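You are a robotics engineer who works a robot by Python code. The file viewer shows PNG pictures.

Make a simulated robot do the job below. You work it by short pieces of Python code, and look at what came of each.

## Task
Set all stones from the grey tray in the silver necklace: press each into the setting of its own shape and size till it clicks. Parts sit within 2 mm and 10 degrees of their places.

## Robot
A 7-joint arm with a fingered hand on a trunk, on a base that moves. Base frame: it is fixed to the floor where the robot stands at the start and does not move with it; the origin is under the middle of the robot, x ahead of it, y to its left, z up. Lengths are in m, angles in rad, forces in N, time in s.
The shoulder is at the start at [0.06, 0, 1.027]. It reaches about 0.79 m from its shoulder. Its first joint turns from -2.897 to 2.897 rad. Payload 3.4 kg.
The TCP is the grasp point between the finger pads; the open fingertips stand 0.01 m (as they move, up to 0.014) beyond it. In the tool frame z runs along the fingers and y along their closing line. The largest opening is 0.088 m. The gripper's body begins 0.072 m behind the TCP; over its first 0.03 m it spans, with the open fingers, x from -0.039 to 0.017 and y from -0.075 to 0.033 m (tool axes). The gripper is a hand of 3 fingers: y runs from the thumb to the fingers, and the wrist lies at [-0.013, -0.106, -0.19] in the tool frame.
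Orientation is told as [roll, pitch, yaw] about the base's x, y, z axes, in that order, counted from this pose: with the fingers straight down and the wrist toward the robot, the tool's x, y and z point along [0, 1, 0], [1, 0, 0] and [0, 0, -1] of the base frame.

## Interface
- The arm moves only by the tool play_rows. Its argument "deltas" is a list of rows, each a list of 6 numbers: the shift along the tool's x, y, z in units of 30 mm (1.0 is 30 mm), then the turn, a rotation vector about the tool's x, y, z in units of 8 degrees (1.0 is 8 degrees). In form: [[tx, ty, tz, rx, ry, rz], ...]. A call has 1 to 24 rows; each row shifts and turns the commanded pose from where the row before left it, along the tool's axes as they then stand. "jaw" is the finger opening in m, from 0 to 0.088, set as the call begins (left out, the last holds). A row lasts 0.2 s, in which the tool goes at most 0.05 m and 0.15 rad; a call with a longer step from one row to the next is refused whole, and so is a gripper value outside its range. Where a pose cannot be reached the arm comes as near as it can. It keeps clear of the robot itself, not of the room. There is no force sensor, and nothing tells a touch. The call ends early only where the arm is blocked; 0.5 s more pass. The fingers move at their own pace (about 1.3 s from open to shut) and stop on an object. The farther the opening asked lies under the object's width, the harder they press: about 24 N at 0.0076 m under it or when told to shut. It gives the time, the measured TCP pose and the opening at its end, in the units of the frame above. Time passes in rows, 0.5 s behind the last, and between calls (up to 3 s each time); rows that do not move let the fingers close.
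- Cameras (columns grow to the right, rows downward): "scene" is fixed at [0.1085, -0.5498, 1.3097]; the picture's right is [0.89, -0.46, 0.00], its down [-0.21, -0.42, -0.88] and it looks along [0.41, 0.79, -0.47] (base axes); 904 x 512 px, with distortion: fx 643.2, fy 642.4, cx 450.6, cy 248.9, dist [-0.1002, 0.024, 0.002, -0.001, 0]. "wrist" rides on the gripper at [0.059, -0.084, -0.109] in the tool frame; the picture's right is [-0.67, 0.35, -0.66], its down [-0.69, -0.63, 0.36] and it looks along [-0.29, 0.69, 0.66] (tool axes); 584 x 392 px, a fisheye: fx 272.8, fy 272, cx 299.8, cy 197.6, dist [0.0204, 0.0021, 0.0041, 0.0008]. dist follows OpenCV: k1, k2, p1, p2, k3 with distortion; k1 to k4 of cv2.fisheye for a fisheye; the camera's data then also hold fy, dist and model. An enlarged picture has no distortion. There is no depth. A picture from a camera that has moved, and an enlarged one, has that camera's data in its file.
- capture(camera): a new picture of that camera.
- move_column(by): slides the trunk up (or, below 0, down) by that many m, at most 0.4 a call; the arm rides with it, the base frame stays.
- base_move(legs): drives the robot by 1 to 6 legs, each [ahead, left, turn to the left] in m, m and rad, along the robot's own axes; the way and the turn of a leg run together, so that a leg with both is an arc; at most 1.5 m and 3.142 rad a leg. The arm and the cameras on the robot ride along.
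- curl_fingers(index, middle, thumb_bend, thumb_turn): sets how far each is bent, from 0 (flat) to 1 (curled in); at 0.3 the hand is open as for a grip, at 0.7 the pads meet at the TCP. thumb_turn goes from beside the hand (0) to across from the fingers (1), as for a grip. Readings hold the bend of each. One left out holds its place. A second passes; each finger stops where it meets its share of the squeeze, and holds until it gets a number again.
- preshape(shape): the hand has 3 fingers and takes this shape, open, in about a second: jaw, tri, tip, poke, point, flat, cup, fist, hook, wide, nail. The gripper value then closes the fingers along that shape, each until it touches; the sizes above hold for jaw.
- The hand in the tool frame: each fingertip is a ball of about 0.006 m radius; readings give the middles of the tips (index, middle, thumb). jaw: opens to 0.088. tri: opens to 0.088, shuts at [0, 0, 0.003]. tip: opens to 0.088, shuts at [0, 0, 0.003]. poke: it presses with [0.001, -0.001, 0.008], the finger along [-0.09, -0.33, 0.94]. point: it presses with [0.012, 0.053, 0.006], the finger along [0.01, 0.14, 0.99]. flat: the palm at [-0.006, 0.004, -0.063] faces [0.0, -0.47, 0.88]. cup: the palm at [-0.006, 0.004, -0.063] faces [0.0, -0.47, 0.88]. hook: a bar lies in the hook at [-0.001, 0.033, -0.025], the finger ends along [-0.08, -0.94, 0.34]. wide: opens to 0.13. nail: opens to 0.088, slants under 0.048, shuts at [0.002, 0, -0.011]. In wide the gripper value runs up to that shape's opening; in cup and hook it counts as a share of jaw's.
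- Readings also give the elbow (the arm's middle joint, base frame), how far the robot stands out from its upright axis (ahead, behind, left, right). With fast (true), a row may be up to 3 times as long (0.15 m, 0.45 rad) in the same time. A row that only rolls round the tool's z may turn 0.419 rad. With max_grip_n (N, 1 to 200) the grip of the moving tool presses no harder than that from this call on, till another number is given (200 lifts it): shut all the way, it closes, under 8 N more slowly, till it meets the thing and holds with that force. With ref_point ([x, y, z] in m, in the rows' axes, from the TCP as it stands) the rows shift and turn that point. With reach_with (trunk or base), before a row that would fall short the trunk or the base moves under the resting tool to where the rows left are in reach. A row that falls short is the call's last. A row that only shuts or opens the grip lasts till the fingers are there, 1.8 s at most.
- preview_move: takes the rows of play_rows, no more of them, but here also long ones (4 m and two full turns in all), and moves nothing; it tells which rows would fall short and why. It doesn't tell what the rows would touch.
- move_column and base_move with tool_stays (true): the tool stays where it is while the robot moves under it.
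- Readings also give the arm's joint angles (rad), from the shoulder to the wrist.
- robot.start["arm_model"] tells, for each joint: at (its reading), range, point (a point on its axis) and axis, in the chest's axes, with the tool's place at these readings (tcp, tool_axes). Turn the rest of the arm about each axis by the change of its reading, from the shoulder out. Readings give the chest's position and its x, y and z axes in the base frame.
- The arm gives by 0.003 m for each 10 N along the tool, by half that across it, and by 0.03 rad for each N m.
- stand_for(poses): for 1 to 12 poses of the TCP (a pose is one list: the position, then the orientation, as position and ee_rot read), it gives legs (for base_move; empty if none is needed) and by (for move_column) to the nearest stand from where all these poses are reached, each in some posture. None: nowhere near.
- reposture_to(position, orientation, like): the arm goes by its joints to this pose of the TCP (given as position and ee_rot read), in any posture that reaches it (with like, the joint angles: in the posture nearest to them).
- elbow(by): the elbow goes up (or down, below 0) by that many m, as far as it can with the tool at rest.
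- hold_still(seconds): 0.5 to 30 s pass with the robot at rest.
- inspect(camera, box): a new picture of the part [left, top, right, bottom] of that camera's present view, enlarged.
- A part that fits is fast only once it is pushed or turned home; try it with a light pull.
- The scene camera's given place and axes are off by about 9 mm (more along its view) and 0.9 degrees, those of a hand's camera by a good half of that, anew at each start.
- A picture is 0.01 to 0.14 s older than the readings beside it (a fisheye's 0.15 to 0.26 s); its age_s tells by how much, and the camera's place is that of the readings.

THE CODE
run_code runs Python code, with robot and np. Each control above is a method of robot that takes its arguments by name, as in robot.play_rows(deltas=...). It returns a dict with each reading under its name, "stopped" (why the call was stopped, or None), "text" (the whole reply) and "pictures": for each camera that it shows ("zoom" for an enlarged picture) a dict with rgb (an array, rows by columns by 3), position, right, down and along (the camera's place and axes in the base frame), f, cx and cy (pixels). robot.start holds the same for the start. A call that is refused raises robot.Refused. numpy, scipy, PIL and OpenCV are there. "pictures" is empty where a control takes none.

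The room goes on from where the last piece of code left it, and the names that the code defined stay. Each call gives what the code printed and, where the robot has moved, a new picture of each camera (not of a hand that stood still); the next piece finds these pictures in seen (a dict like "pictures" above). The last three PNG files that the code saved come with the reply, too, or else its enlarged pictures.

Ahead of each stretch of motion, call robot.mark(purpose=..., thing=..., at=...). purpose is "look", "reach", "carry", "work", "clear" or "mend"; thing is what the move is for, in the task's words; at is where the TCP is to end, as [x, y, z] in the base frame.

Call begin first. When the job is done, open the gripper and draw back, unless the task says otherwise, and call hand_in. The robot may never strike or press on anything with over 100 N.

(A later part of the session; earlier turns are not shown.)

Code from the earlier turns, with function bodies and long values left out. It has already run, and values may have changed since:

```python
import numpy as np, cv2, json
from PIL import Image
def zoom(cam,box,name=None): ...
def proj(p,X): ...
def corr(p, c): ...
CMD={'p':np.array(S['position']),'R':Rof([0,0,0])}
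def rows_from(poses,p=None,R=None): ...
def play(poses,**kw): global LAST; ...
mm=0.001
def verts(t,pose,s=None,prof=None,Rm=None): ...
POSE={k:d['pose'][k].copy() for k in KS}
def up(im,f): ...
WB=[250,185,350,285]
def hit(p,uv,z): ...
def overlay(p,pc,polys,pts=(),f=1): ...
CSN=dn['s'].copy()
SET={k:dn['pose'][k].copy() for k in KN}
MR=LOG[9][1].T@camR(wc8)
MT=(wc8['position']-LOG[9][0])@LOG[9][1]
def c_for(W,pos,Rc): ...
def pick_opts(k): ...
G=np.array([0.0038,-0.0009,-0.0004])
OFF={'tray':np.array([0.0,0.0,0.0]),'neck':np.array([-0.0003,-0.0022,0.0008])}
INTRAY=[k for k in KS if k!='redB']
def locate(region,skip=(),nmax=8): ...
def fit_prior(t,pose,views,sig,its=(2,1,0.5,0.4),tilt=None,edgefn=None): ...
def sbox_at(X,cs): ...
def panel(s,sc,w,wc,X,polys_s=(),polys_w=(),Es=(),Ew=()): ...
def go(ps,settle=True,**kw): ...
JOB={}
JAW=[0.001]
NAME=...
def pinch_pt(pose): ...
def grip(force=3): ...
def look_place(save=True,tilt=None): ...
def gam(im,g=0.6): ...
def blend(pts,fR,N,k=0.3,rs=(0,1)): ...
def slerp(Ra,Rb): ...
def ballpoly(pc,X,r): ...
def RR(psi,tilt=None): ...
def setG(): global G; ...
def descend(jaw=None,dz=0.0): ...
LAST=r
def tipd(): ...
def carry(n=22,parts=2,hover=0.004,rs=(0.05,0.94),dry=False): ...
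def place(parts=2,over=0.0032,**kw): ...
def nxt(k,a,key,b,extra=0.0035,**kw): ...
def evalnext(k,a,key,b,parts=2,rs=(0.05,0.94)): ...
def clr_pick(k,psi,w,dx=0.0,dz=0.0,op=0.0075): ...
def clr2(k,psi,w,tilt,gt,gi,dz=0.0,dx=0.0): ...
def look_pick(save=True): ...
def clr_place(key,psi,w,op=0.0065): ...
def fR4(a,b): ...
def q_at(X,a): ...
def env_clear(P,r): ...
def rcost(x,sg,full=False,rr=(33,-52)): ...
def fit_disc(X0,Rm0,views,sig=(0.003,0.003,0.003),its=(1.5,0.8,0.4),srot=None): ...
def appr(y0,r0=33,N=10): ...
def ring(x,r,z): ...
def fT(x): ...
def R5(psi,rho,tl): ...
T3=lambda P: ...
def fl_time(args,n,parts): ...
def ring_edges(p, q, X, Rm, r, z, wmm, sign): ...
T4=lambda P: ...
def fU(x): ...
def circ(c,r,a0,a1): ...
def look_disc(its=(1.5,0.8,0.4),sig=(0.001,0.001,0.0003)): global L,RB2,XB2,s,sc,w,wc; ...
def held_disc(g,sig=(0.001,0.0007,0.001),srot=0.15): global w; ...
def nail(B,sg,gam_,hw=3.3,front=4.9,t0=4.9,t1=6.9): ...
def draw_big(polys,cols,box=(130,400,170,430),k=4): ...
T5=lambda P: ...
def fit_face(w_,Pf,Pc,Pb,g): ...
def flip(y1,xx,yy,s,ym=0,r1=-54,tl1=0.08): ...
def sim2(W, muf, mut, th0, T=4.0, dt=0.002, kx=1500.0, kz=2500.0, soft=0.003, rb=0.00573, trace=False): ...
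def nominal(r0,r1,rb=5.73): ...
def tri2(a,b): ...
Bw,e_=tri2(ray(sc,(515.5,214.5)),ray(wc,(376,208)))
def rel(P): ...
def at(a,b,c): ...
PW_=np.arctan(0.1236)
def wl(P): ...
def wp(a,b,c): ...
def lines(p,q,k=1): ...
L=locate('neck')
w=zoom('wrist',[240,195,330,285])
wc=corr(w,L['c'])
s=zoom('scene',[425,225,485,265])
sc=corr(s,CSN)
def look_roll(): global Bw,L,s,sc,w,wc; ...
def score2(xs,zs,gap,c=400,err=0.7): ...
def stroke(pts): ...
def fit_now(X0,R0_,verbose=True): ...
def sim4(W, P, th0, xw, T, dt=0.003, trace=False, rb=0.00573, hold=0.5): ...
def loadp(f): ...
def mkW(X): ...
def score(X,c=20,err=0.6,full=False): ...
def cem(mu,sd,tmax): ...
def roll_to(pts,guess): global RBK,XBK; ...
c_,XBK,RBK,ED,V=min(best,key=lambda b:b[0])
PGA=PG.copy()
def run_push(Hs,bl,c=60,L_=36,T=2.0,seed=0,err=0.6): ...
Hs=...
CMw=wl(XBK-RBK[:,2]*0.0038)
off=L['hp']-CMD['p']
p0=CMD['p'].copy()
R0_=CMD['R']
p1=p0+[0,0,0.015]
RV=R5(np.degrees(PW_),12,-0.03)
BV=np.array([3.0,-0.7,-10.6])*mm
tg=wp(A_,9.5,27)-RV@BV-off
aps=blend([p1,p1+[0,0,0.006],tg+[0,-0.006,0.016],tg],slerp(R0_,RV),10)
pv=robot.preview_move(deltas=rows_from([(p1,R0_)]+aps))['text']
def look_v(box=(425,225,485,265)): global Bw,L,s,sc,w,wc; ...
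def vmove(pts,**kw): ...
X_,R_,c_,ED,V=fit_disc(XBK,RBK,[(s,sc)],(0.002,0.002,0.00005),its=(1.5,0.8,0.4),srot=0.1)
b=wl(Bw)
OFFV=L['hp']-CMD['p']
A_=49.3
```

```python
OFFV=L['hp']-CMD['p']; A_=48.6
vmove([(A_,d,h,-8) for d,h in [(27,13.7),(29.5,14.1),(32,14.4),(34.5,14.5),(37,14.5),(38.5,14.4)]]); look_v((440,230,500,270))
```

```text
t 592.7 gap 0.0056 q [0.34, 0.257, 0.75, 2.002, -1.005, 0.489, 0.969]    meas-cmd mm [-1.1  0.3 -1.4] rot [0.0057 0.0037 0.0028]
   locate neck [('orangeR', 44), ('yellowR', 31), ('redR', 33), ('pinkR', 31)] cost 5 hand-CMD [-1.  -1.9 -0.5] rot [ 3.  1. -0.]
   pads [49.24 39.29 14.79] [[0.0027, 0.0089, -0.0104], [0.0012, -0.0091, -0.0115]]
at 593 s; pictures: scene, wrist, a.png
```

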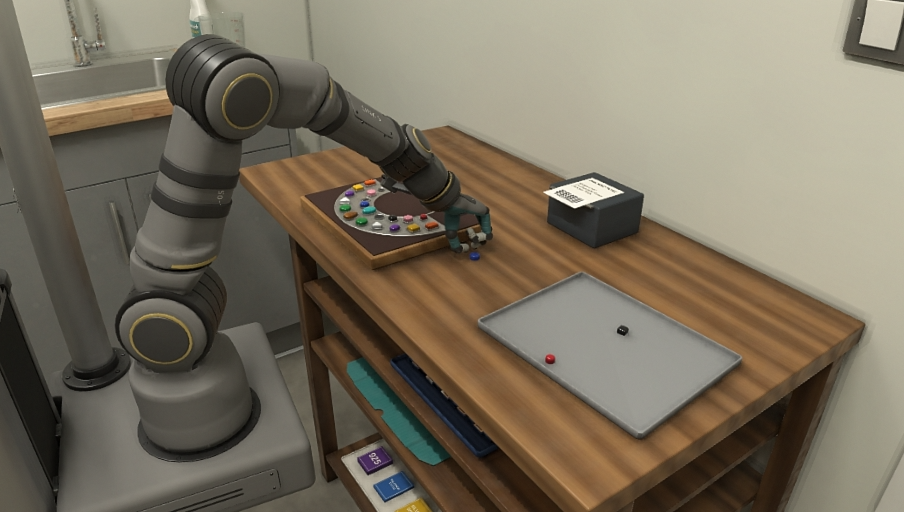

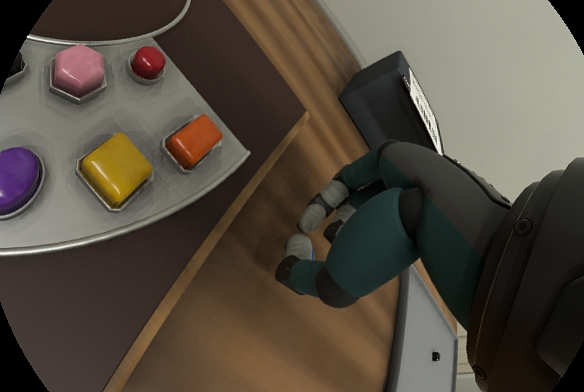

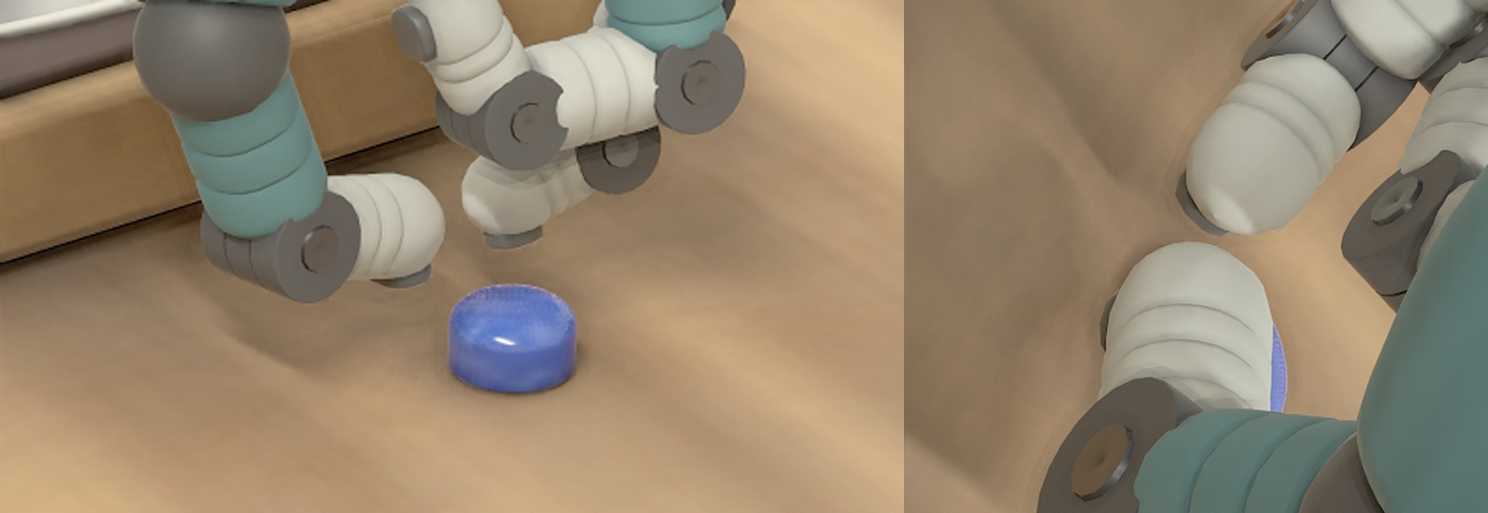

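```python
look_pick_tray=look_pick
def look_pick(save=True):
    if JOB.get('reg','tray')=='tray': return look_pick_tray(save)
    k,t=JOB['k'],JOB['t']; L=locate('neck'); w=zoom('wrist',WB); s=zoom('scene',sbox_at(POSE[k][:3],CSN)); wc,sc=corr(w,L['c']),corr(s,CSN)
    pr,_,o,ED,V=fit_prior(t,POSE[k],[(w,wc),(s,sc)],[0.002,0.002,0.0007,0.1],its=(1.5,0.8,0.4))
    print('   stone-map',((pr-POSE[k])[:3]*1000).round(2),[len(e[0]) for e in ED],round(o.cost,1))
    JOB.update(pose=pr,L=L,err=pinch_pt(pr)-(L['hp']+L['hR']@G),dpsi=0.0); print('   to go',(JOB['err']*1000).round(2))
    JOB['im']=panel(s,sc,w,wc,pr[:3],Es=[ED[1][0]],Ew=[ED[0][0]])
    if save: Image.fromarray(JOB['im']).save('a.png')
g=hit(sc,(512,340),0.8048); pr,_,o,ED,V=fit_prior('blue',np.r_[g[:2],0.8014,0],[(s,sc)],[0.003,0.003,0.00002,0.1],its=(2,1,0.5)); print(pr,o.cost,wl(pr[:3]))
POSE['blueA']=pr; GX,GZ,TILT=3.0,-1.25,-0.03; JOB.update(reg='neck',psi=np.radians(-19),psi2=np.radians(-19)); setG(); print(JOB['k'],JOB['key'],JOB['w'],G)
off=L['hp']-CMD['p']; OFF['neck']=off.copy(); R=RR(JOB['psi']); fin=pr[:3]-R@G-off; tg=fin+[0,0,0.009]; p0=CMD['p'].copy()
aps=blend([p0,p0+[0,0,0.008],tg+[0,0,0.006],tg],slerp(CMD['R'],R),7); print([(p-p0).round(4).tolist() for p,_ in aps[::2]],(np.linalg.norm(np.array(rows_from(aps))[:,3:],axis=1).max()*np.radians(8)).round(3))
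robot.mark(purpose='mend',thing='fallen blue stone',at=fin.tolist()); go(aps,jaw=0.0195,max_grip_n=3); JAW[0]=0.0195; look_pick()
```

```text
[0.5406 0.2313 0.8014 0.    ] 0.7737206178856931 [50.8312 53.6311  0.1999]
blueA blueR 0.01584982857984192 [ 0.003  -0.0004 -0.0013]
[[0.0, -0.0001, 0.0009], [0.0004, -0.0037, 0.006], [0.0011, -0.011, 0.0062], [0.0012, -0.0128, 0.0032]] 0.097
t 595.0 gap 0.0193 q [0.218, 0.264, 0.653, 1.963, -1.042, 0.682, 1.456]    meas-cmd mm [ 1.6  0.5 -1. ] rot [-0.001   0.001   0.0016]
   locate neck [('orangeR', 45), ('yellowR', 60), ('redR', 33)] cost 7 hand-CMD [-1.1 -1.3 -1.1] rot [-0. -1.  1.]
   stone-map [ 0.26  1.51 -0.97] [43, 60] 9.0
   to go [ 0.38  0.92 -9.41]
at 595 s; pictures: scene, wrist, a.png
```

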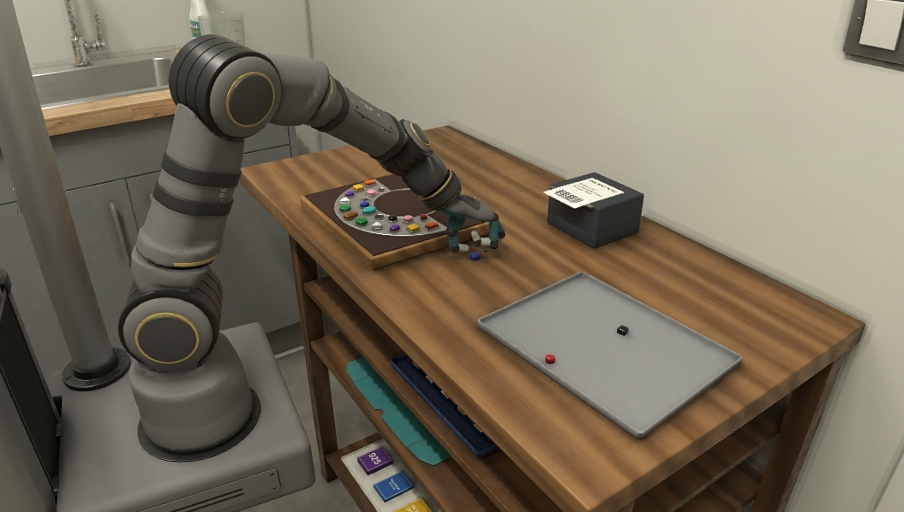

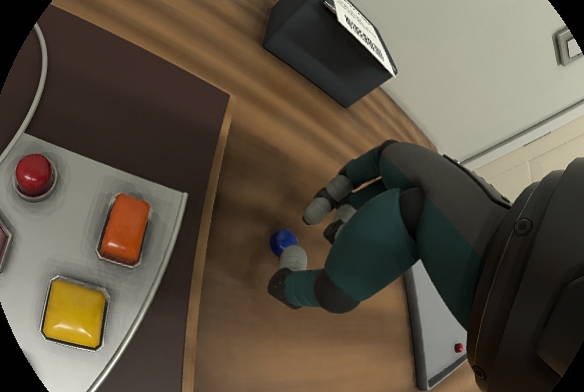

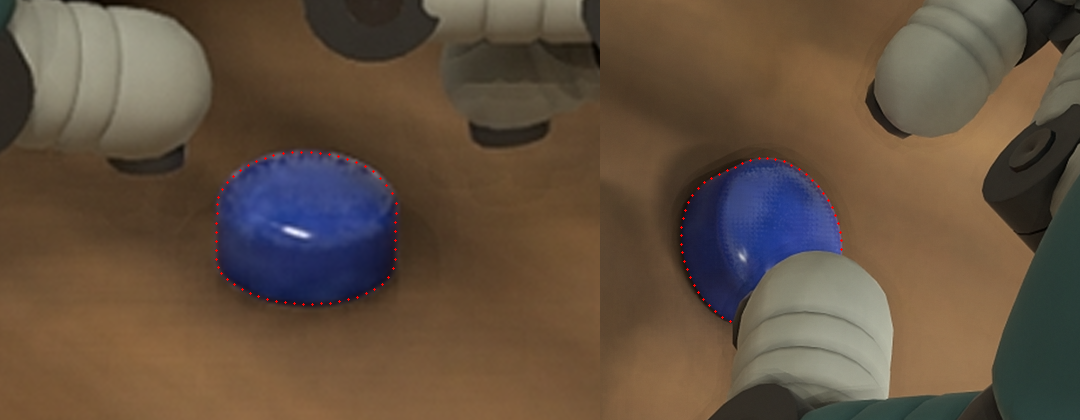

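```python
POSE['blueA']=JOB['pose']*0.6+POSE['blueA']*0.4; e=descend(); L=JOB['L']
s=zoom('scene',[452,240,497,270]); sc=corr(s,CSN); w=zoom('wrist',WB); q=corr(w,c_for(w,MT.copy(),MR))
hw,_,o,ED,V=fit_prior('blue',np.r_[JOB['pose'][:3],0],[(w,corr(w,L['c']))],[0.003,0.003,0.003,0.1],its=(1.0,0.5,0.3)); print('wrist only, in hand',((hw[:3]-L['hp'])@L['hR']*1000).round(2),o.cost,'two views',((JOB['pose'][:3]-L['hp'])@L['hR']*1000).round(2))
Bs=[L['hp']+L['hR']@np.array(b)*mm for b in ([2.0,16.2,-10.6],[1.8,-16.6,-11.2])]; V=verts('blue',JOB['pose'])
Image.fromarray(up(gam(overlay(s,sc,[ballpoly(sc,Bs[0],0.00573),ballpoly(sc,Bs[1],0.00614),V[len(V)//3:2*len(V)//3]],[])[100:450,150:750],0.7),2)).save('b.png'); Image.fromarray(JOB['im']).save('a.png'); print(LAST['fingertips'])
```

```text
t 596.5 gap 0.0193 q [0.199, 0.284, 0.641, 1.972, -1.082, 0.675, 1.501]    meas-cmd mm [ 0.2  1.2 -0.9] rot [-0.001   0.001   0.0016]
   locate neck [('orangeR', 29), ('yellowR', 60), ('redR', 33)] cost 6 hand-CMD [-1.8 -0.6 -1.1] rot [-1. -2.  1.]
   stone-map [ 0.21  0.6  -0.37] [46, 60] 7.0
   to go [ 0.76 -0.7   0.06]
   in tool axes [-0.41  0.95 -0.03]
wrist only, in hand [ 2.47  0.66 -1.04] 1.2563025960646377 two views [ 2.59  0.55 -1.28]
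[[0.0022, 0.0153, -0.0102], [-0.0072, -0.0026, -0.0403], [0.0027, -0.0163, -0.0117]]
at 597 s; pictures: scene, wrist, b.png, a.png
```

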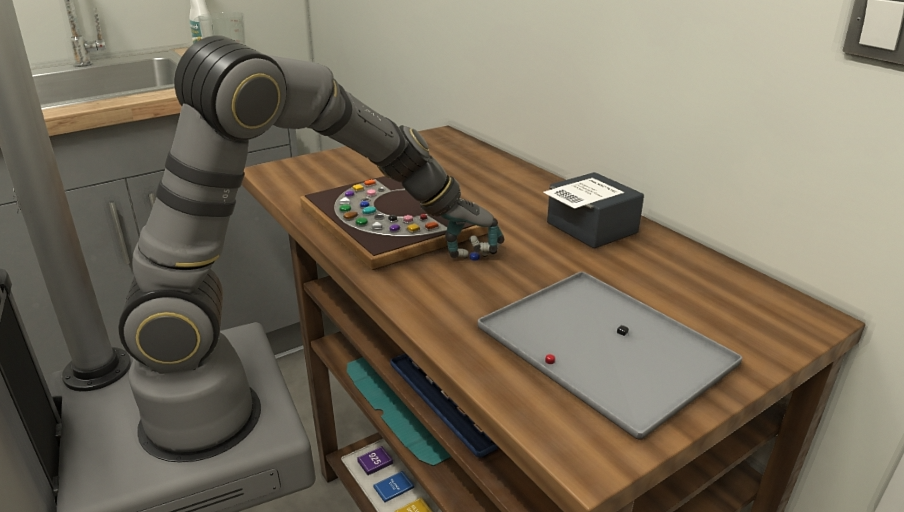

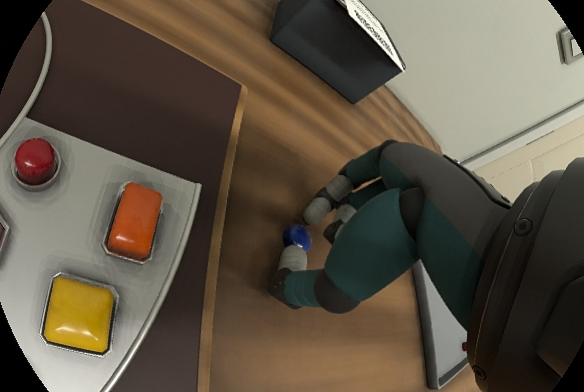

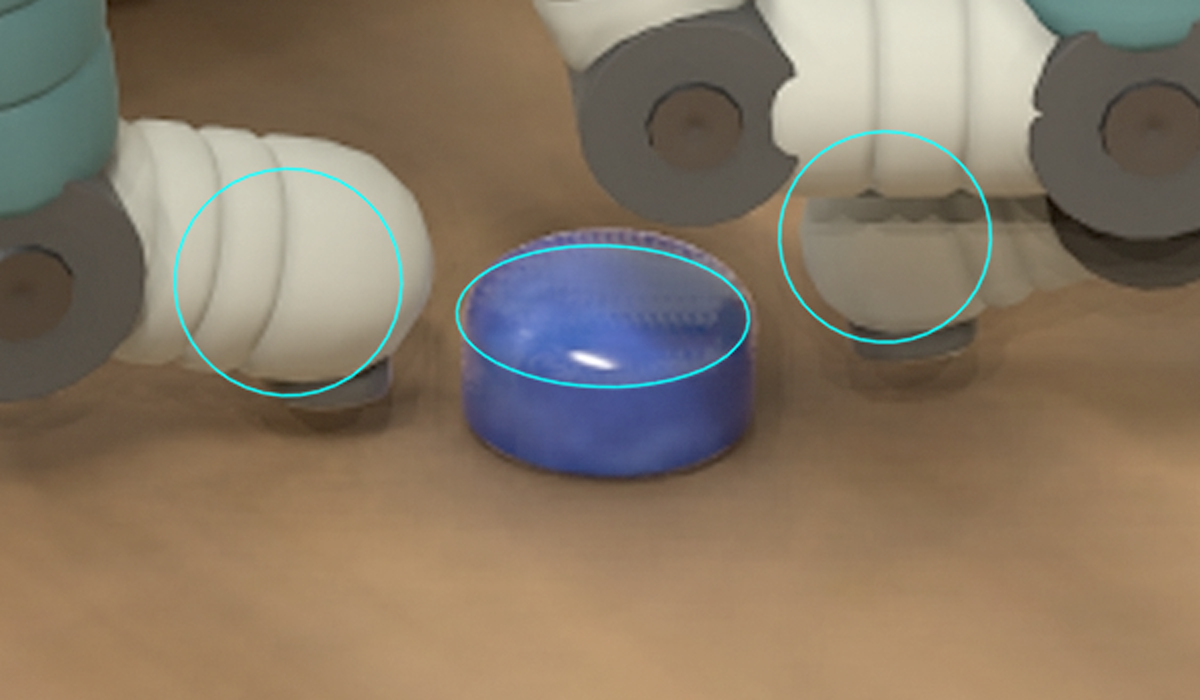

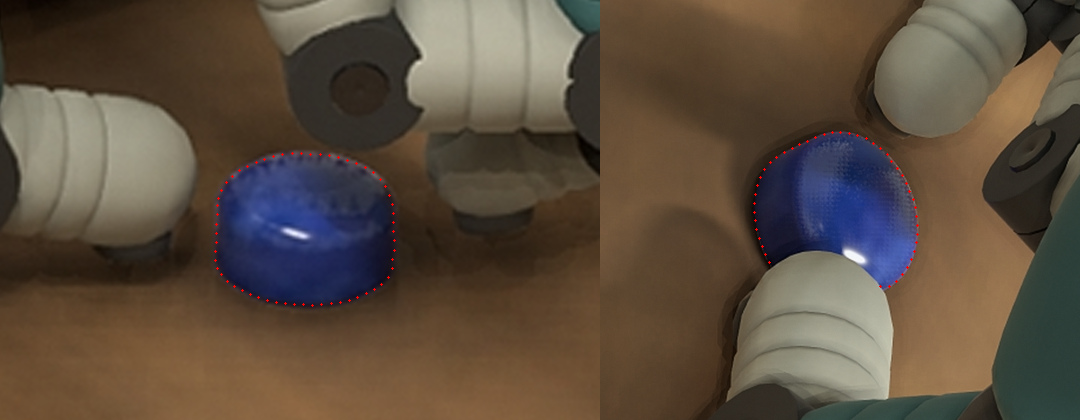

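```python
import inspect
look_pick(True)
e=JOB['err']@JOB['L']['hR']; print('tool err',(e*1000).round(2),'G',G*1000,'zh',(G[2]+e[2])*1000)
print('CMD',CMD['p'].round(4),'hp',JOB['L']['hp'].round(4),'pose',JOB['pose'].round(4), LAST['finger_gap'] if 'finger_gap' in LAST else None)
```

```text
locate neck [('orangeR', 29), ('yellowR', 60), ('redR', 33)] cost 7 hand-CMD [-1.8 -0.6 -1.1] rot [-1. -2.  1.]
   stone-map [ 0.21  0.56 -0.34] [46, 60] 6.2
   to go [ 0.76 -0.71  0.04]
tool err [-0.42  0.95 -0.01] G [ 3.     -0.3995 -1.25  ] zh -1.2554199738374514
CMD [0.5415 0.2312 0.8003] hp [0.5397 0.2305 0.7992] pose [0.541  0.2328 0.8005 0.    ] 0.0193
at 597 s; pictures: a.png
```

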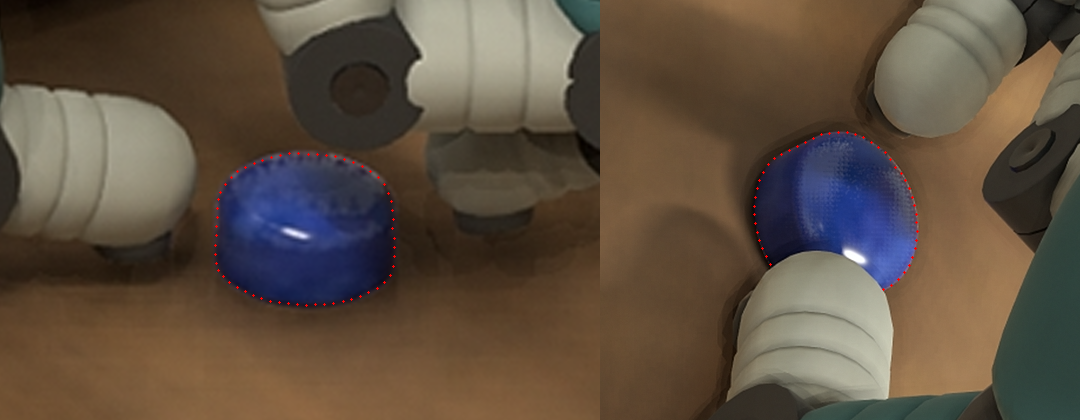

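```python
tgt=CMD['p']+JOB['err']*0.7+[0,0,-0.0004]
robot.mark(purpose='reach',thing=NAME['blue'],at=tgt.tolist())
go([(tgt,CMD['R'])]); look_pick(False)
e=JOB['err']@JOB['L']['hR']; zh=G[2]+e[2]; print('tool err',(e*1000).round(2),'zh',zh*1000)
if abs(e[0])<0.0008 and abs(e[1])<0.002 and -0.0021<zh<-0.0008:
    grip(3); print('gap',JOB['gap'],'tips',tipd())
    Image.fromarray(np.hstack([JOB['im'],JOB['im2']])).save('a.png')
else:
    Image.fromarray(JOB['im']).save('a.png')
```

```text
t 597.6 gap 0.0193 q [0.201, 0.286, 0.637, 1.97, -1.084, 0.674, 1.499]    meas-cmd mm [ 0.8 -1.  -0.2] rot [-0.001   0.001   0.0016]
   locate neck [('orangeR', 45), ('yellowR', 60), ('redR', 33)] cost 8 hand-CMD [-1.3 -1.3 -1. ] rot [-0. -2.  0.]
   stone-map [ 0.12  0.57 -0.37] [45, 60] 8.1
   to go [-0.33  0.51  0.33]
tool err [ 0.37 -0.47 -0.34] zh -1.5921479805167982
t 598.8 gap 0.0107 q [0.201, 0.286, 0.639, 1.97, -1.082, 0.674, 1.497]    meas-cmd mm [ 0.8 -1.   0. ] rot [-0.001   0.001   0.0016]
   before [ 3.37 -0.87 -1.59] 19.0 gripped [ 3.53 -1.06 -1.56] 19.0 39 1.7
gap 0.0107 tips 23.8
at 599 s; pictures: scene, wrist, a.png
```

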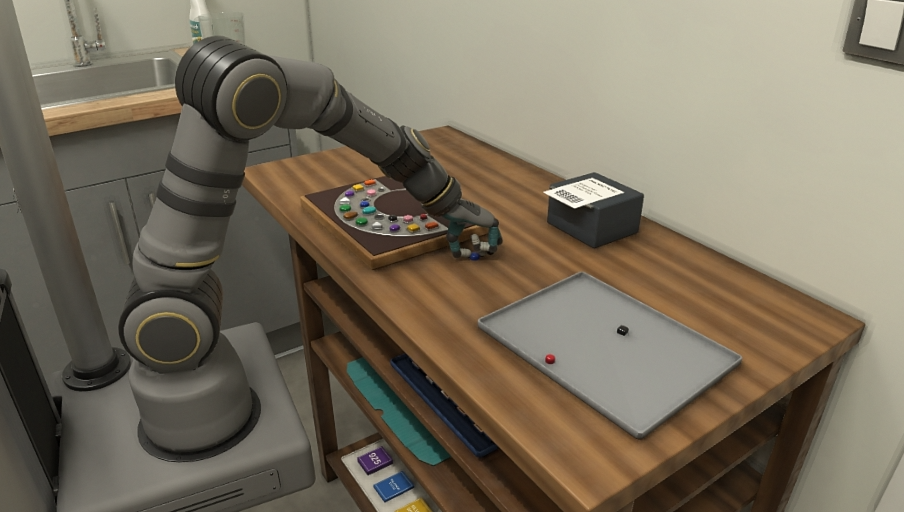

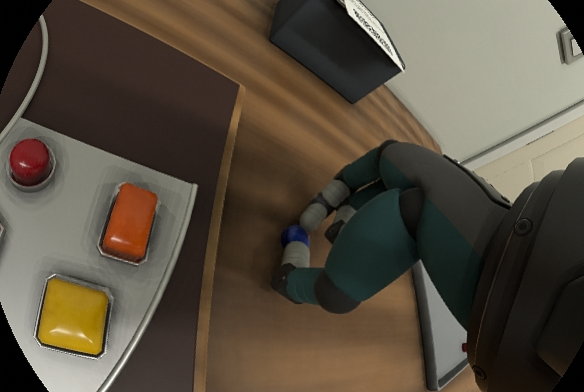

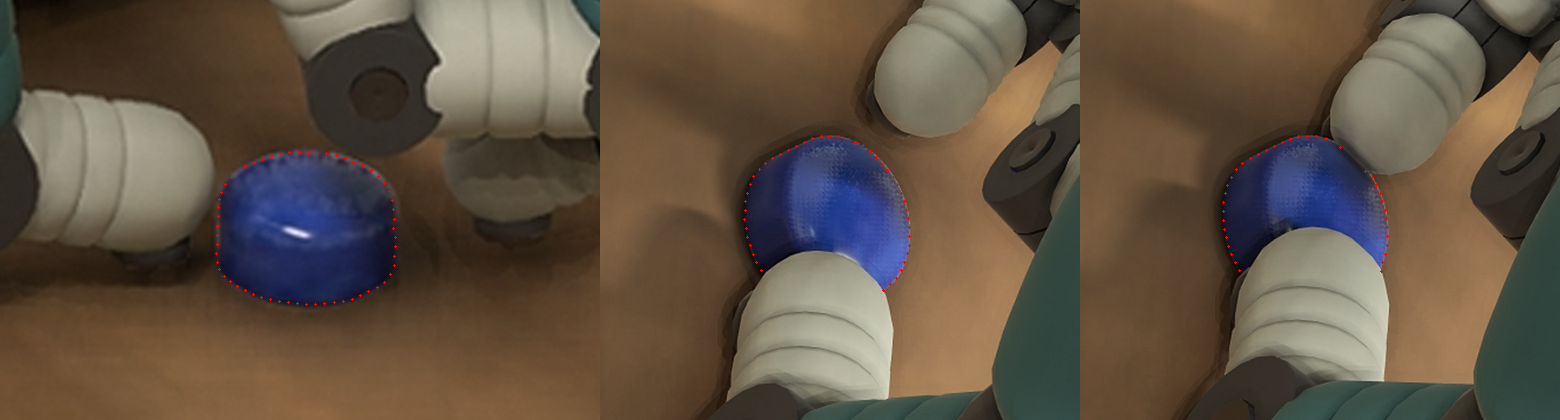

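```python
s=zoom('scene',sbox_at(JOB['pose'][:3],CSN)); sc=corr(s,CSN)
u,v=(proj(sc,JOB['pose'][:3])[0]*4).astype(int)
im=np.pad(up(s['rgb'],4),((600,600),(600,600),(0,0)))[v+600-330:v+600+200,u+600-450:u+600+450]
Image.fromarray(gam(im,0.8)).save('a.png')
OFF['neck']=np.array([-0.0003,-0.0013,0.0])
ps=carry(parts=1,dry=True)
print(np.array([p for p,_ in ps]).round(4))
```

```text
model down 0.004 end [ 0.019  0.024 -0.001] dq 0.05 margin 0.59 qend [-0.14  0.3   0.84  1.89 -1.02  1.1   1.8 ]
[[0.542  0.2307 0.8021]
 [0.5418 0.2309 0.8088]
 [0.5399 0.2339 0.8199]
 [0.5337 0.2434 0.8308]
 [0.5268 0.254  0.8372]
 [0.5199 0.2645 0.8417]
 [0.5131 0.2749 0.8453]
 [0.5066 0.2849 0.848 ]
 [0.5004 0.2943 0.8502]
 [0.4946 0.3033 0.8519]
 [0.489  0.3119 0.8533]
 [0.4835 0.3203 0.8544]
 [0.4781 0.3285 0.8552]
 [0.4728 0.3367 0.8558]
 [0.4675 0.3448 0.8561]
 [0.4621 0.353  0.8561]
 [0.4566 0.3614 0.8556]
 [0.4509 0.3702 0.8542]
 [0.4447 0.3796 0.8507]
 [0.4408 0.3856 0.843 ]
 [0.4403 0.3864 0.8358]
 [0.4403 0.3864 0.8333]]
at 599 s; pictures: a.png
```

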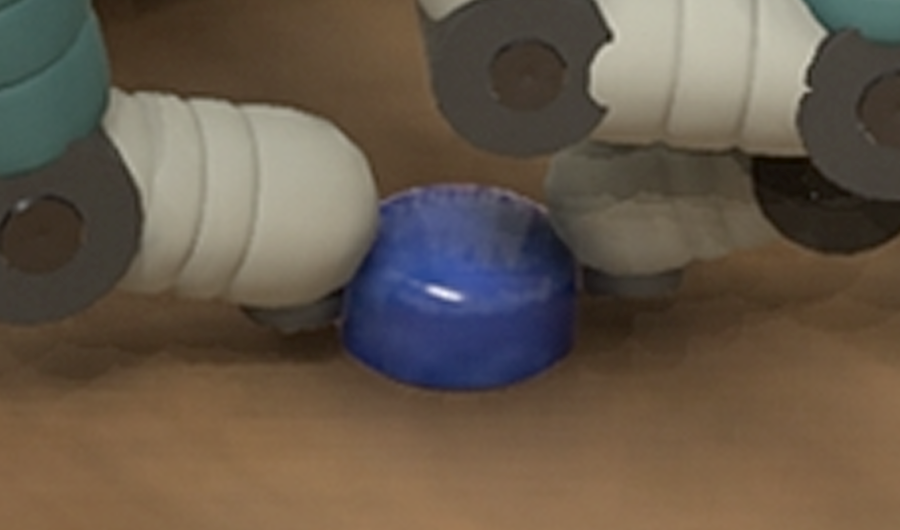

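```python
ok=place(parts=1,over=0.0032); print(ok)
```

```text
model down 0.004 end [ 0.019  0.024 -0.001] dq 0.05 margin 0.59 qend [-0.14  0.3   0.84  1.89 -1.02  1.1   1.8 ]
t 603.7 gap 0.0107 q [-0.122, 0.305, 0.862, 1.885, -1.033, 1.096, 1.796]    meas-cmd mm [ 0.5 -0.1 -1.3] rot [-0.002  -0.003   0.0026]
   held [ 3.55 -1.14 -1.56] [0.02 0.   0.  ]
   held [ 3.34 -1.4  -1.51] [-0.01 -0.1  -0.  ]
   locate neck [('teal', 32), ('brown', 31), ('blueL', 33), ('greenL', 35), ('blackL', 59), ('pinkL', 38), ('purpleL', 33), ('redL', 53)] cost 33 hand-CMD [-1.  -1.  -1.2] rot [-2. -3.  5.]
   stone-setting [-0.88  0.02  4.01] ang 0.0 tilt [-0.085  0.013] held [ 3.23 -1.07 -1.19] was [ 3.53 -1.06 -1.56] [24, 51] 3.4
t 605.5 gap 0.0107 q [-0.126, 0.314, 0.859, 1.887, -1.042, 1.094, 1.803]    meas-cmd mm [-0.1  1.3 -0.4] rot [-0.002  -0.003   0.0026]
   locate neck [('teal', 32), ('brown', 30), ('blueL', 32), ('greenL', 35), ('blackL', 60), ('pinkL', 38), ('purpleL', 33), ('redL', 55)] cost 31 hand-CMD [-1.3 -0.6 -1.2] rot [-1. -3.  5.]
   stone-setting [-0.34  0.41  1.29] ang 0.0 tilt [-0.084  0.026] held [ 3.21 -1.15 -1.21] was [ 3.23 -1.07 -1.19] [20, 53] 4.4
t 607.4 gap 0.0115 q [-0.133, 0.323, 0.852, 1.892, -1.054, 1.087, 1.819]    meas-cmd mm [-0.1  0.4  1.8] rot [-0.     -0.003   0.0026]
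   locate neck [('teal', 32), ('brown', 28), ('blueL', 33), ('greenL', 35), ('blackL', 60), ('pinkL', 38), ('purpleL', 33), ('redL', 55)] cost 33 hand-CMD [-1.3 -0.6  1.5] rot [-1. -4.  5.]
   seat [ 0.04  0.09 -2.35] ang  tilt [-0.024 -0.033] [28, 20] 3.1 z only [(np.float64(-2.38), 28), (np.float64(-2.4), 19)] hand over rim [-0.1 -3.3 -4.1]
t 609.3 gap 0.0026 q [-0.127, 0.314, 0.853, 1.885, -1.04, 1.091, 1.801]    meas-cmd mm [ 1.3 -0.7 -2.5] rot [-0.002  -0.003   0.0026]
   locate neck [('teal', 32), ('brown', 31), ('blueL', 32), ('greenL', 35), ('blackL', 60), ('pinkL', 38), ('purpleL', 33), ('redL', 54)] cost 32 hand-CMD [-1.  -0.7 -0.7] rot [-2. -3.  5.]
   seat [ 0.05 -0.03 -2.3 ] ang  tilt [0.015 0.022] [14, 8] 1.0 z only [(np.float64(-2.31), 15), (np.float64(-2.14), 8)] hand over rim [ 0.3 -3.4  0.4]
   tips 23.8 -> 11.8
True
at 609 s; pictures: scene, wrist, b.png, a.png
```

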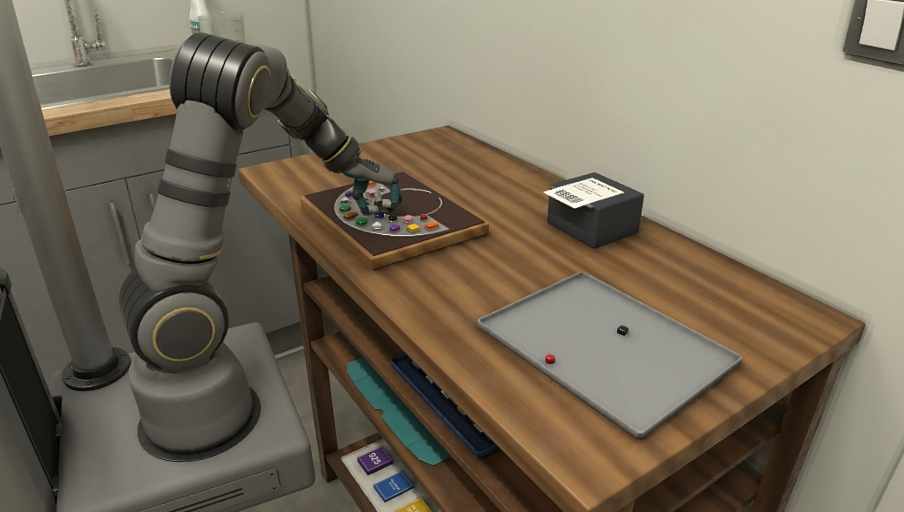

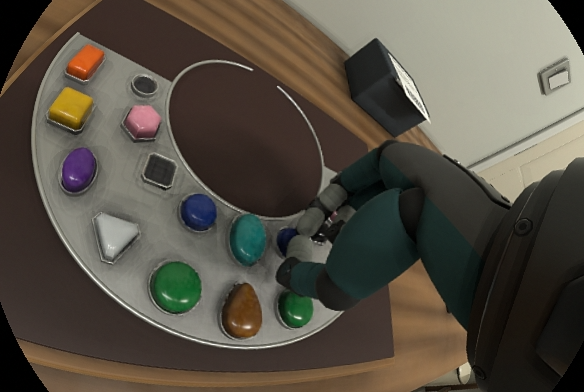

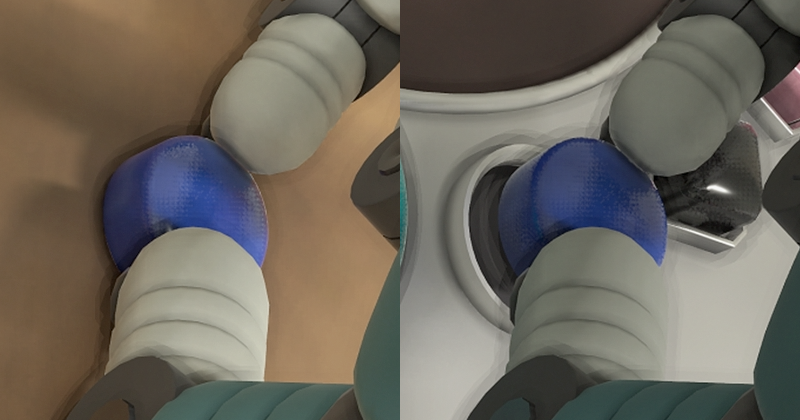

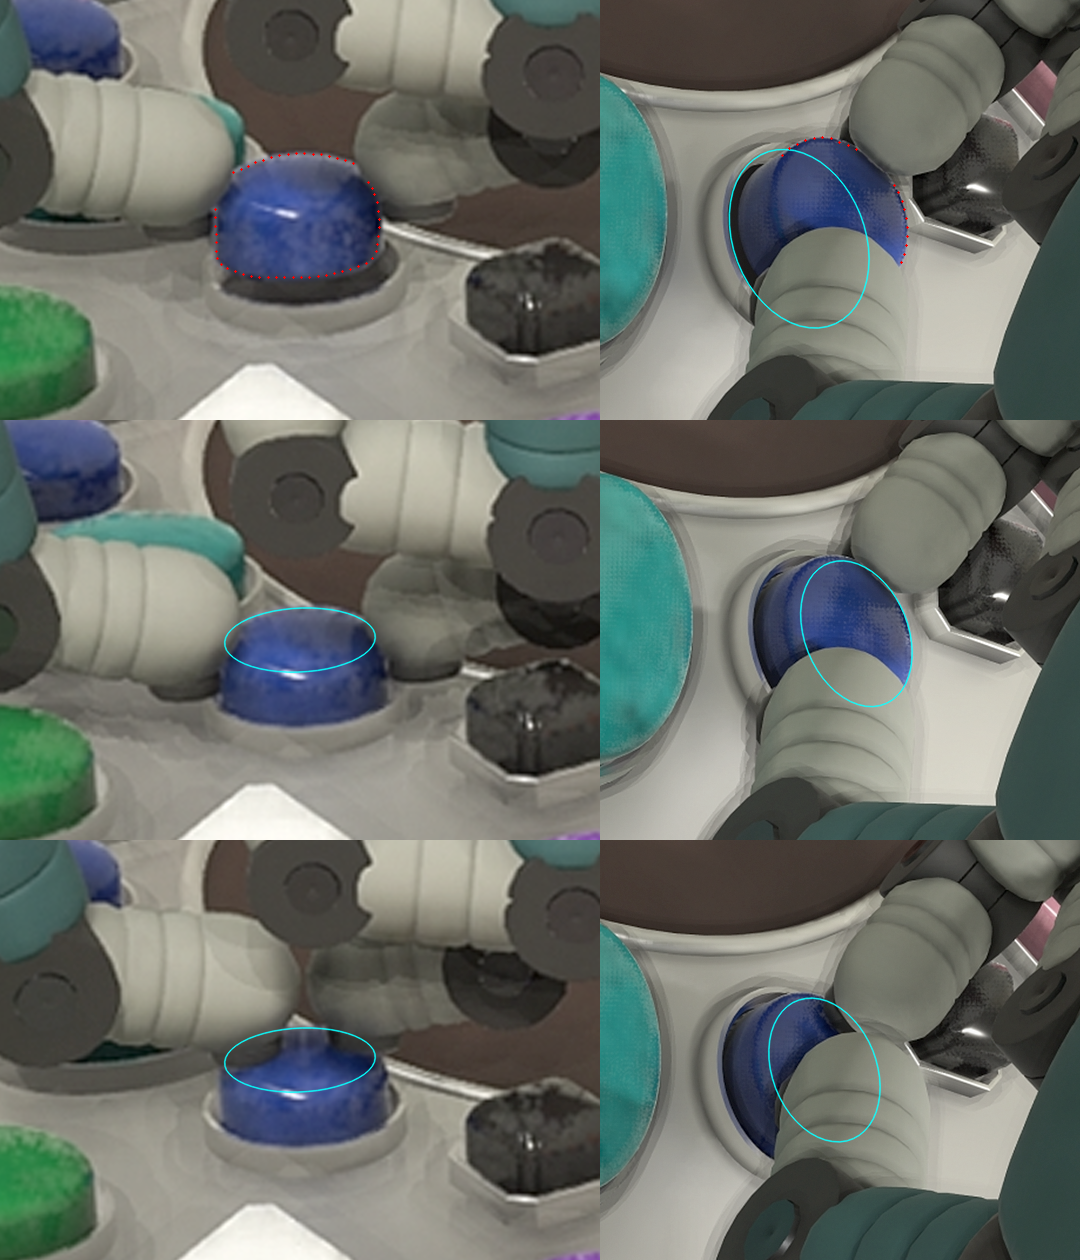

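```python
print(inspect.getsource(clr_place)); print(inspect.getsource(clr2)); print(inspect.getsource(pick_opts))
print(POSE['blackA'],POSE['redA'],INTRAY)
print([(round(np.degrees(o['psi'])),round(o['w']*1000,1),round(o['wall']*1000,1)) for o in pick_opts('blackA')])
for a,b in ((23,97.5),(23,7.5),(-67,7.5),(113,97.5)): evalnext('blackA',a,'blackL',b)
for a,b in ((95,72),(85,72),(100,75),(-75,-12)): evalnext('redA',a,'redL',b)
for a in (-90,-75,70,80,90,95,100,110): print(a,clr_pick('redA',np.radians(a),0.0135))
```

```text
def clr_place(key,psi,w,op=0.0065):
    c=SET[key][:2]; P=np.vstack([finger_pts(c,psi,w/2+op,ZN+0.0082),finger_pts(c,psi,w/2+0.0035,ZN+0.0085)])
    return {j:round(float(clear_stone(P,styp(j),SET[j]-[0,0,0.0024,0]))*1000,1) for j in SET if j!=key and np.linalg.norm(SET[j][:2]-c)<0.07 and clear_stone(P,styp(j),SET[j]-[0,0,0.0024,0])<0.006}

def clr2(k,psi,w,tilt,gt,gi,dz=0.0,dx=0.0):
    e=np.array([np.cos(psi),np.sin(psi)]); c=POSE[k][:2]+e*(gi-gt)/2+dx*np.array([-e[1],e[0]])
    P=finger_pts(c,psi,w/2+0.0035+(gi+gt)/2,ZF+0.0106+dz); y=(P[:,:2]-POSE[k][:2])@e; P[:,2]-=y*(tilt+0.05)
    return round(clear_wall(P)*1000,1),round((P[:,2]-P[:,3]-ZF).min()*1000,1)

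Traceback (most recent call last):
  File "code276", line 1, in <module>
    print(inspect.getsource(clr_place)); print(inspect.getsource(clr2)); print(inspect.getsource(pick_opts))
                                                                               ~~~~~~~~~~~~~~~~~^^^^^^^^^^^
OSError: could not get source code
at 609 s; pictures: none, as the robot has not moved
```

```python
print(POSE['blackA'],POSE['redA'],INTRAY)
print([(round(np.degrees(o['psi'])),round(o['w']*1000,1),round(o['wall']*1000,1)) for o in pick_opts('blackA')])
for a,b in ((23,97.5),(23,7.5),(-67,7.5),(113,97.5)): evalnext('blackA',a,'blackL',b)
for a,b in ((95,72),(85,72),(100,75),(-75,-12)): evalnext('redA',a,'redL',b)
wr=pick_opts('redA')[0]['w']; print(wr)
for a in (-90,-75,70,80,90,95,100,110): print(a,clr_pick('redA',np.radians(a),wr))
wb=pick_opts('blackA')[0]['w']
for b in (7.5,97.5): print(b,clr_place('blackL',np.radians(b),wb))
```

```text
[ 0.6202 -0.0341  0.8033  0.397 ] [ 0.4998 -0.0415  0.8033 -0.0087] ['redA', 'blackA']
[(23, np.float64(11.8), np.float64(36.0)), (-67, np.float64(11.8), np.float64(56.7))]
blackA      23 blackL     97.5 down 0.001 end [-0.05   0.065 -0.031] margin 0.8 q0 [ 0.8  0.7  0.5  1.4  0.3  0.7 -1. ] q1 [ 0.1  0.6  0.9  1.5  0.1  0.8 -1.2]
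blackA      23 blackL      7.5 down 0.026 end [ 0.029  0.072 -0.013] margin 0.53 q0 [ 0.8  0.7  0.5  1.4  0.3  0.7 -1. ] q1 [-0.3  0.4  0.7  1.8 -1.   0.9  1.5]
blackA     -67 blackL      7.5 down 0.003 end [ 0.064  0.052 -0.021] margin 0.63 q0 [ 0.4  0.6  0.4  1.4 -1.   1.   1.6] q1 [-0.2  0.4  0.9  1.8 -1.1  0.9  1.5]
blackA     113 blackL     97.5 down 24195.222 end [-3511.834 14034.547 24193.107] margin -112.62 q0 [ 0.6  0.9  0.2  0.9  0.3  1.8 -2.3] q1 [ 25.4 -23.8 114.8  45.5 -38.8  -5.1 -88.4]
redA        95 redL       72.0 down 0.011 end [-0.113 -0.014 -0.001] margin 0.24 q0 [ 0.3  0.8 -0.4  1.2  0.8  1.7 -2.4] q1 [-0.7  0.5 -0.2  1.5  0.7  0.7 -1.1]
redA        85 redL       72.0 down 0.009 end [-0.113 -0.003 -0.003] margin 0.33 q0 [ 0.3  0.7 -0.5  1.3  0.8  1.7 -2.3] q1 [-0.8  0.5 -0.2  1.5  0.7  0.7 -1.1]
redA       100 redL       75.0 down 0.011 end [-0.112 -0.021 -0.   ] margin 0.2 q0 [ 0.3  0.8 -0.4  1.1  0.7  1.8 -2.5] q1 [-0.7  0.5 -0.1  1.4  0.7  0.8 -1.1]
redA       -75 redL      -12.0 down 0.002 end [ 0.078  0.059 -0.028] margin 0.54 q0 [ 0.5  0.3  0.4  2.  -1.   0.9  1.8] q1 [-0.4  0.7  0.8  1.3 -1.2  1.3  1.7]
0.011876433022527305
-90 (np.float64(7.9), np.float64(98.8))
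-75 (np.float64(7.3), 99.0)
70 (np.float64(0.0), np.float64(96.1))
80 (np.float64(0.8), np.float64(97.7))
90 (np.float64(3.6), 99.0)
95 (np.float64(5.7), 99.0)
100 (np.float64(8.0), 99.0)
110 (np.float64(9.4), 99.0)
7.5 {'whiteL': 1.4, 'pinkL': 4.2}
97.5 {'blueL': 2.0}
at 609 s; pictures: none, as the robot has not moved
```

```python
for b in (7.5,97.5): print(b,clr_place('blackL',np.radians(b),wb,op=0.0035),clr_place('blackL',np.radians(b),wb,op=0.005))
for b in (-40,-30,-20,-12,-5,0,10,20,60,72,80): print(b,clr_place('redL',np.radians(b),wr,op=0.0035),clr_place('redL',np.radians(b),wr,op=0.005))
print({k:(SET[k]).round(4) for k in ('blackL','blackR','redL','redR','whiteL','pinkL','blueL')})
```

```text
7.5 {'whiteL': 2.0, 'pinkL': 4.5} {'whiteL': 1.5, 'pinkL': 4.2}
97.5 {'blueL': 2.0} {'blueL': 2.2, 'pinkL': 5.9}
-40 {'yellowL': 3.4, 'orangeL': 3.5} {'yellowL': 2.8, 'orangeL': 3.0}
-30 {'yellowL': 2.8} {'yellowL': 2.1}
-20 {'yellowL': 3.1, 'pinkL': 4.7} {'yellowL': 2.4, 'pinkL': 4.4}
-12 {'yellowL': 3.6, 'pinkL': 2.8} {'yellowL': 2.8, 'pinkL': 2.8}
-5 {'yellowL': 4.9, 'pinkL': 1.3} {'yellowL': 4.6, 'pinkL': 1.5}
0 {'pinkL': 0.6} {'pinkL': 0.5}
10 {'pinkL': -0.2} {'pinkL': -0.5}
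20 {'pinkL': -0.5} {'pinkL': -0.6}
60 {'pinkL': 2.1} {'pinkL': 2.4}
72 {'pinkL': 4.9} {'pinkL': 5.1}
80 {'orangeL': 5.0} {'orangeL': 4.5}
{'blackL': array([0.4437, 0.467 , 0.8292, 0.1305]), 'blackR': array([0.4566, 0.368 , 0.8292, 0.1305]), 'redL': array([0.4855, 0.498 , 0.8292, 0.1305]), 'redR': array([0.505 , 0.3489, 0.8292, 0.1305]), 'whiteL': array([0.4068, 0.4729, 0.8292, 3.2721]), 'pinkL': array([0.4617, 0.4863, 0.8292, 0.1305]), 'blueL': array([0.4331, 0.4429, 0.8292, 0.1305])}
at 609 s; pictures: none, as the robot has not moved
```

```python
GX=3.8; GZ=-1.2; TILT=-0.03; OFF['tray']=np.array([0.0005,0.0005,-0.0025])
ok=nxt('blackA',-67,'blackL',7.5,extra=0.0035,tol=(0.0008,0.002)); print(ok)
```

```text
blackA -> blackL psi [-67.3   7.5] w 11.8 wall 56.7 tray nbrs []
   rows 17 max dq 0.1 margin 0.64 every row is in reach

t 613.6 gap 0.0148 q [0.403, 0.63, 0.394, 1.393, -0.991, 1.025, 1.548]    meas-cmd mm [ 1.7 -0.  -1.6] rot [0.     0.004  0.0008]
   no landmarks
   locate tray [] cost 0 hand-CMD [ 0.5  0.5 -2.5] rot [-0.  0.  0.]
   rim fit: rims [7, 7, 7, 7, 7, 7, 2, 0] stones [43] cost 6.7 rim bias -0.2 hand-CMD [ 1.1  0.7 -3.3]
   stone-map [-0.05 -0.2  -0.23] 0.1 [43, 53] 9.1
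   to go [-0.69 -0.43 -7.93] dpsi 0.2
   after blueR z -2.32 33 0.8
t 615.1 gap 0.0148 q [0.4, 0.634, 0.386, 1.41, -1.002, 1.007, 1.567]    meas-cmd mm [ 2.2  1.  -1.3] rot [0.001  0.004  0.0008]
   no landmarks
   locate tray [] cost 0 hand-CMD [ 1.1  0.7 -3.3] rot [ 0. -0.  0.]
   rim fit: rims [7, 7, 7, 7, 7, 0, 0] stones [40] cost 5.0 rim bias -0.19 hand-CMD [ 0.7  1.4 -3.2]
   stone-map [-0.02 -0.18 -0.21] 1.9 [42, 34] 5.9
   to go [ 0.48 -0.64 -0.1 ] dpsi 1.9
   in tool axes [0.19 0.77 0.12]
t 616.3 gap 0.0067 q [0.4, 0.634, 0.386, 1.41, -1.0, 1.007, 1.567]    meas-cmd mm [ 2.2  1.  -1. ] rot [0.001  0.004  0.0008]
   before [ 3.99 -0.15 -1.08] 1.9 gripped [ 3.88 -0.23 -1.06] 2.6 31 2.5
   tips 20.9
True
at 616 s; pictures: scene, wrist, b.png, a.png
```

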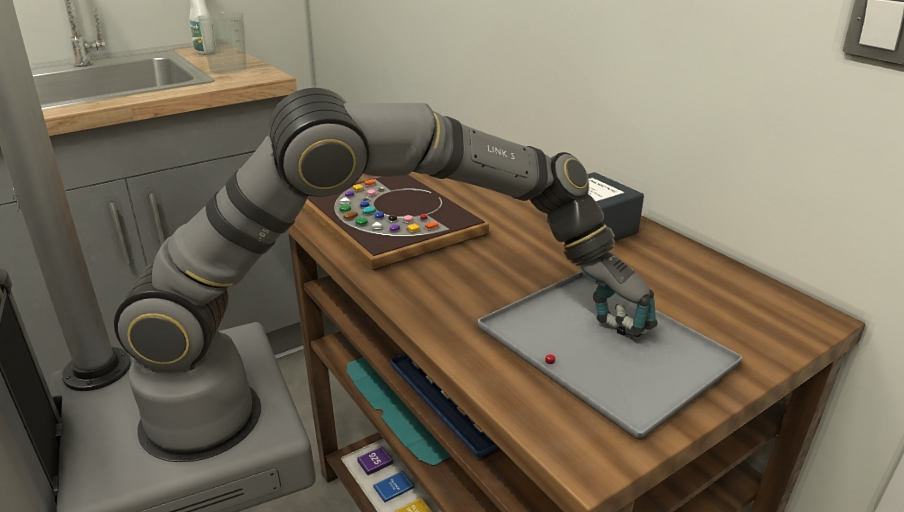

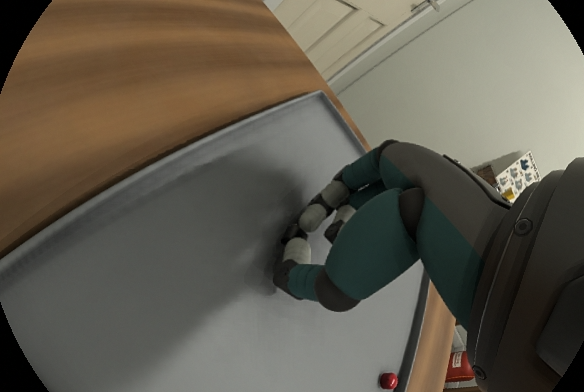

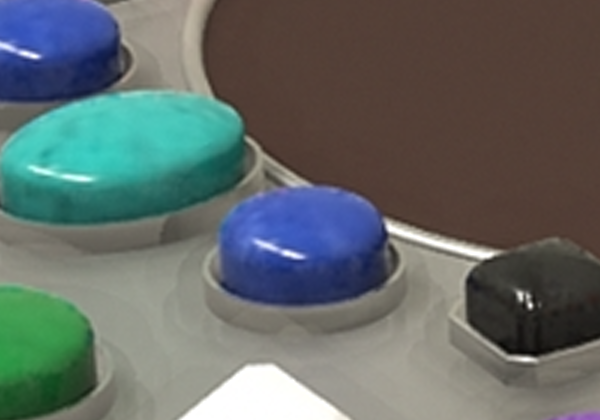

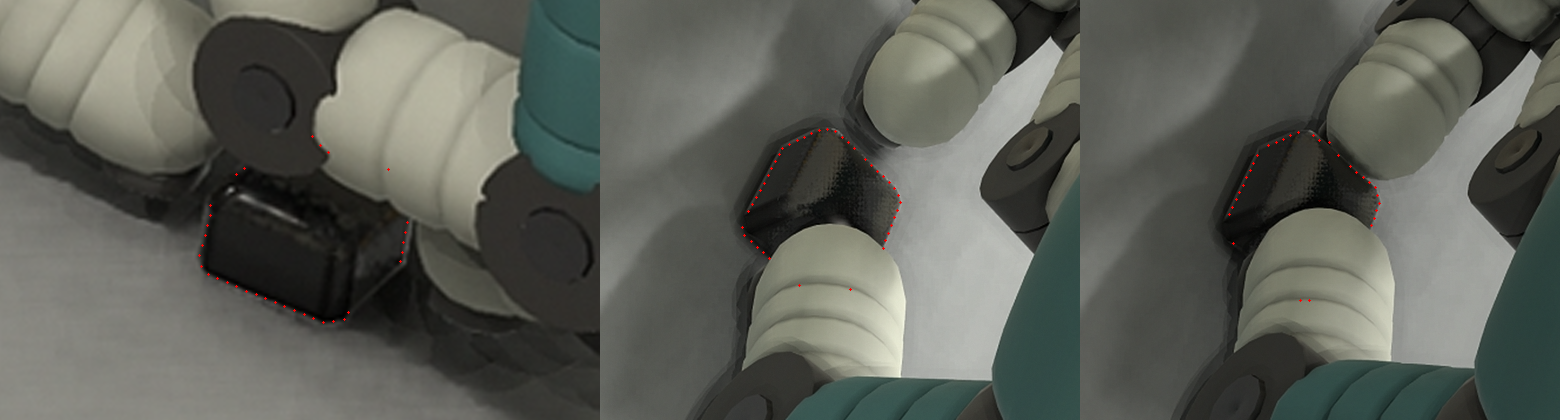

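```python
OFF['neck']=np.array([-0.0008,-0.0009,-0.0008])
carry(parts=2); look_place(True,tilt=0.3)
print('tips',tipd(), 'hand over setting', ((JOB['L']['hp']+JOB['L']['hR']@np.array([0.00388,-0.00023,-0.00106])-SET['blackL'][:3])*1000).round(2))
```

```text
model down 0.003 end [ 0.064  0.05  -0.02 ] dq 0.06 margin 0.63 qend [-0.21  0.42  0.87  1.76 -1.12  0.93  1.5 ]
t 621.2 gap 0.0062 q [0.258, 0.185, 0.641, 1.897, -0.894, 0.867, 1.466]    meas-cmd mm [-0.6 -0.8 -3. ] rot [-0.      0.002   0.0053]
t 626.5 gap 0.0062 q [-0.204, 0.417, 0.862, 1.768, -1.121, 0.916, 1.503]    meas-cmd mm [-1.1 -0.6 -0.9] rot [ 0.002  -0.004   0.0013]
   held [ 3.79 -0.18 -0.94] [ 0.03 -0.02 -0.  ]
   held [ 4.07  0.03 -0.65] [-0.05 -0.1  -0.  ]
   held [ 3.95 -0.38 -0.39] [ 0.07 -0.09 -0.  ]
   locate neck [('pinkL', 32), ('purpleL', 34), ('greenL', 28), ('redL', 57), ('yellowL', 41), ('brown', 30), ('orangeL', 44), ('blueR', 32)] cost 22 hand-CMD [-1.3 -2.1 -0.9] rot [ 2. -6.  3.]
   stone-setting [-0.51 -1.01  4.3 ] ang -1.1 tilt [-0.065 -0.   ] held [ 4.02 -0.2  -0.41] was [ 3.88 -0.23 -1.06] [40, 46] 7.3
tips 19.9 hand over setting [-0.55 -1.16  4.95]
at 627 s; pictures: scene, wrist, b.png, a.png
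```

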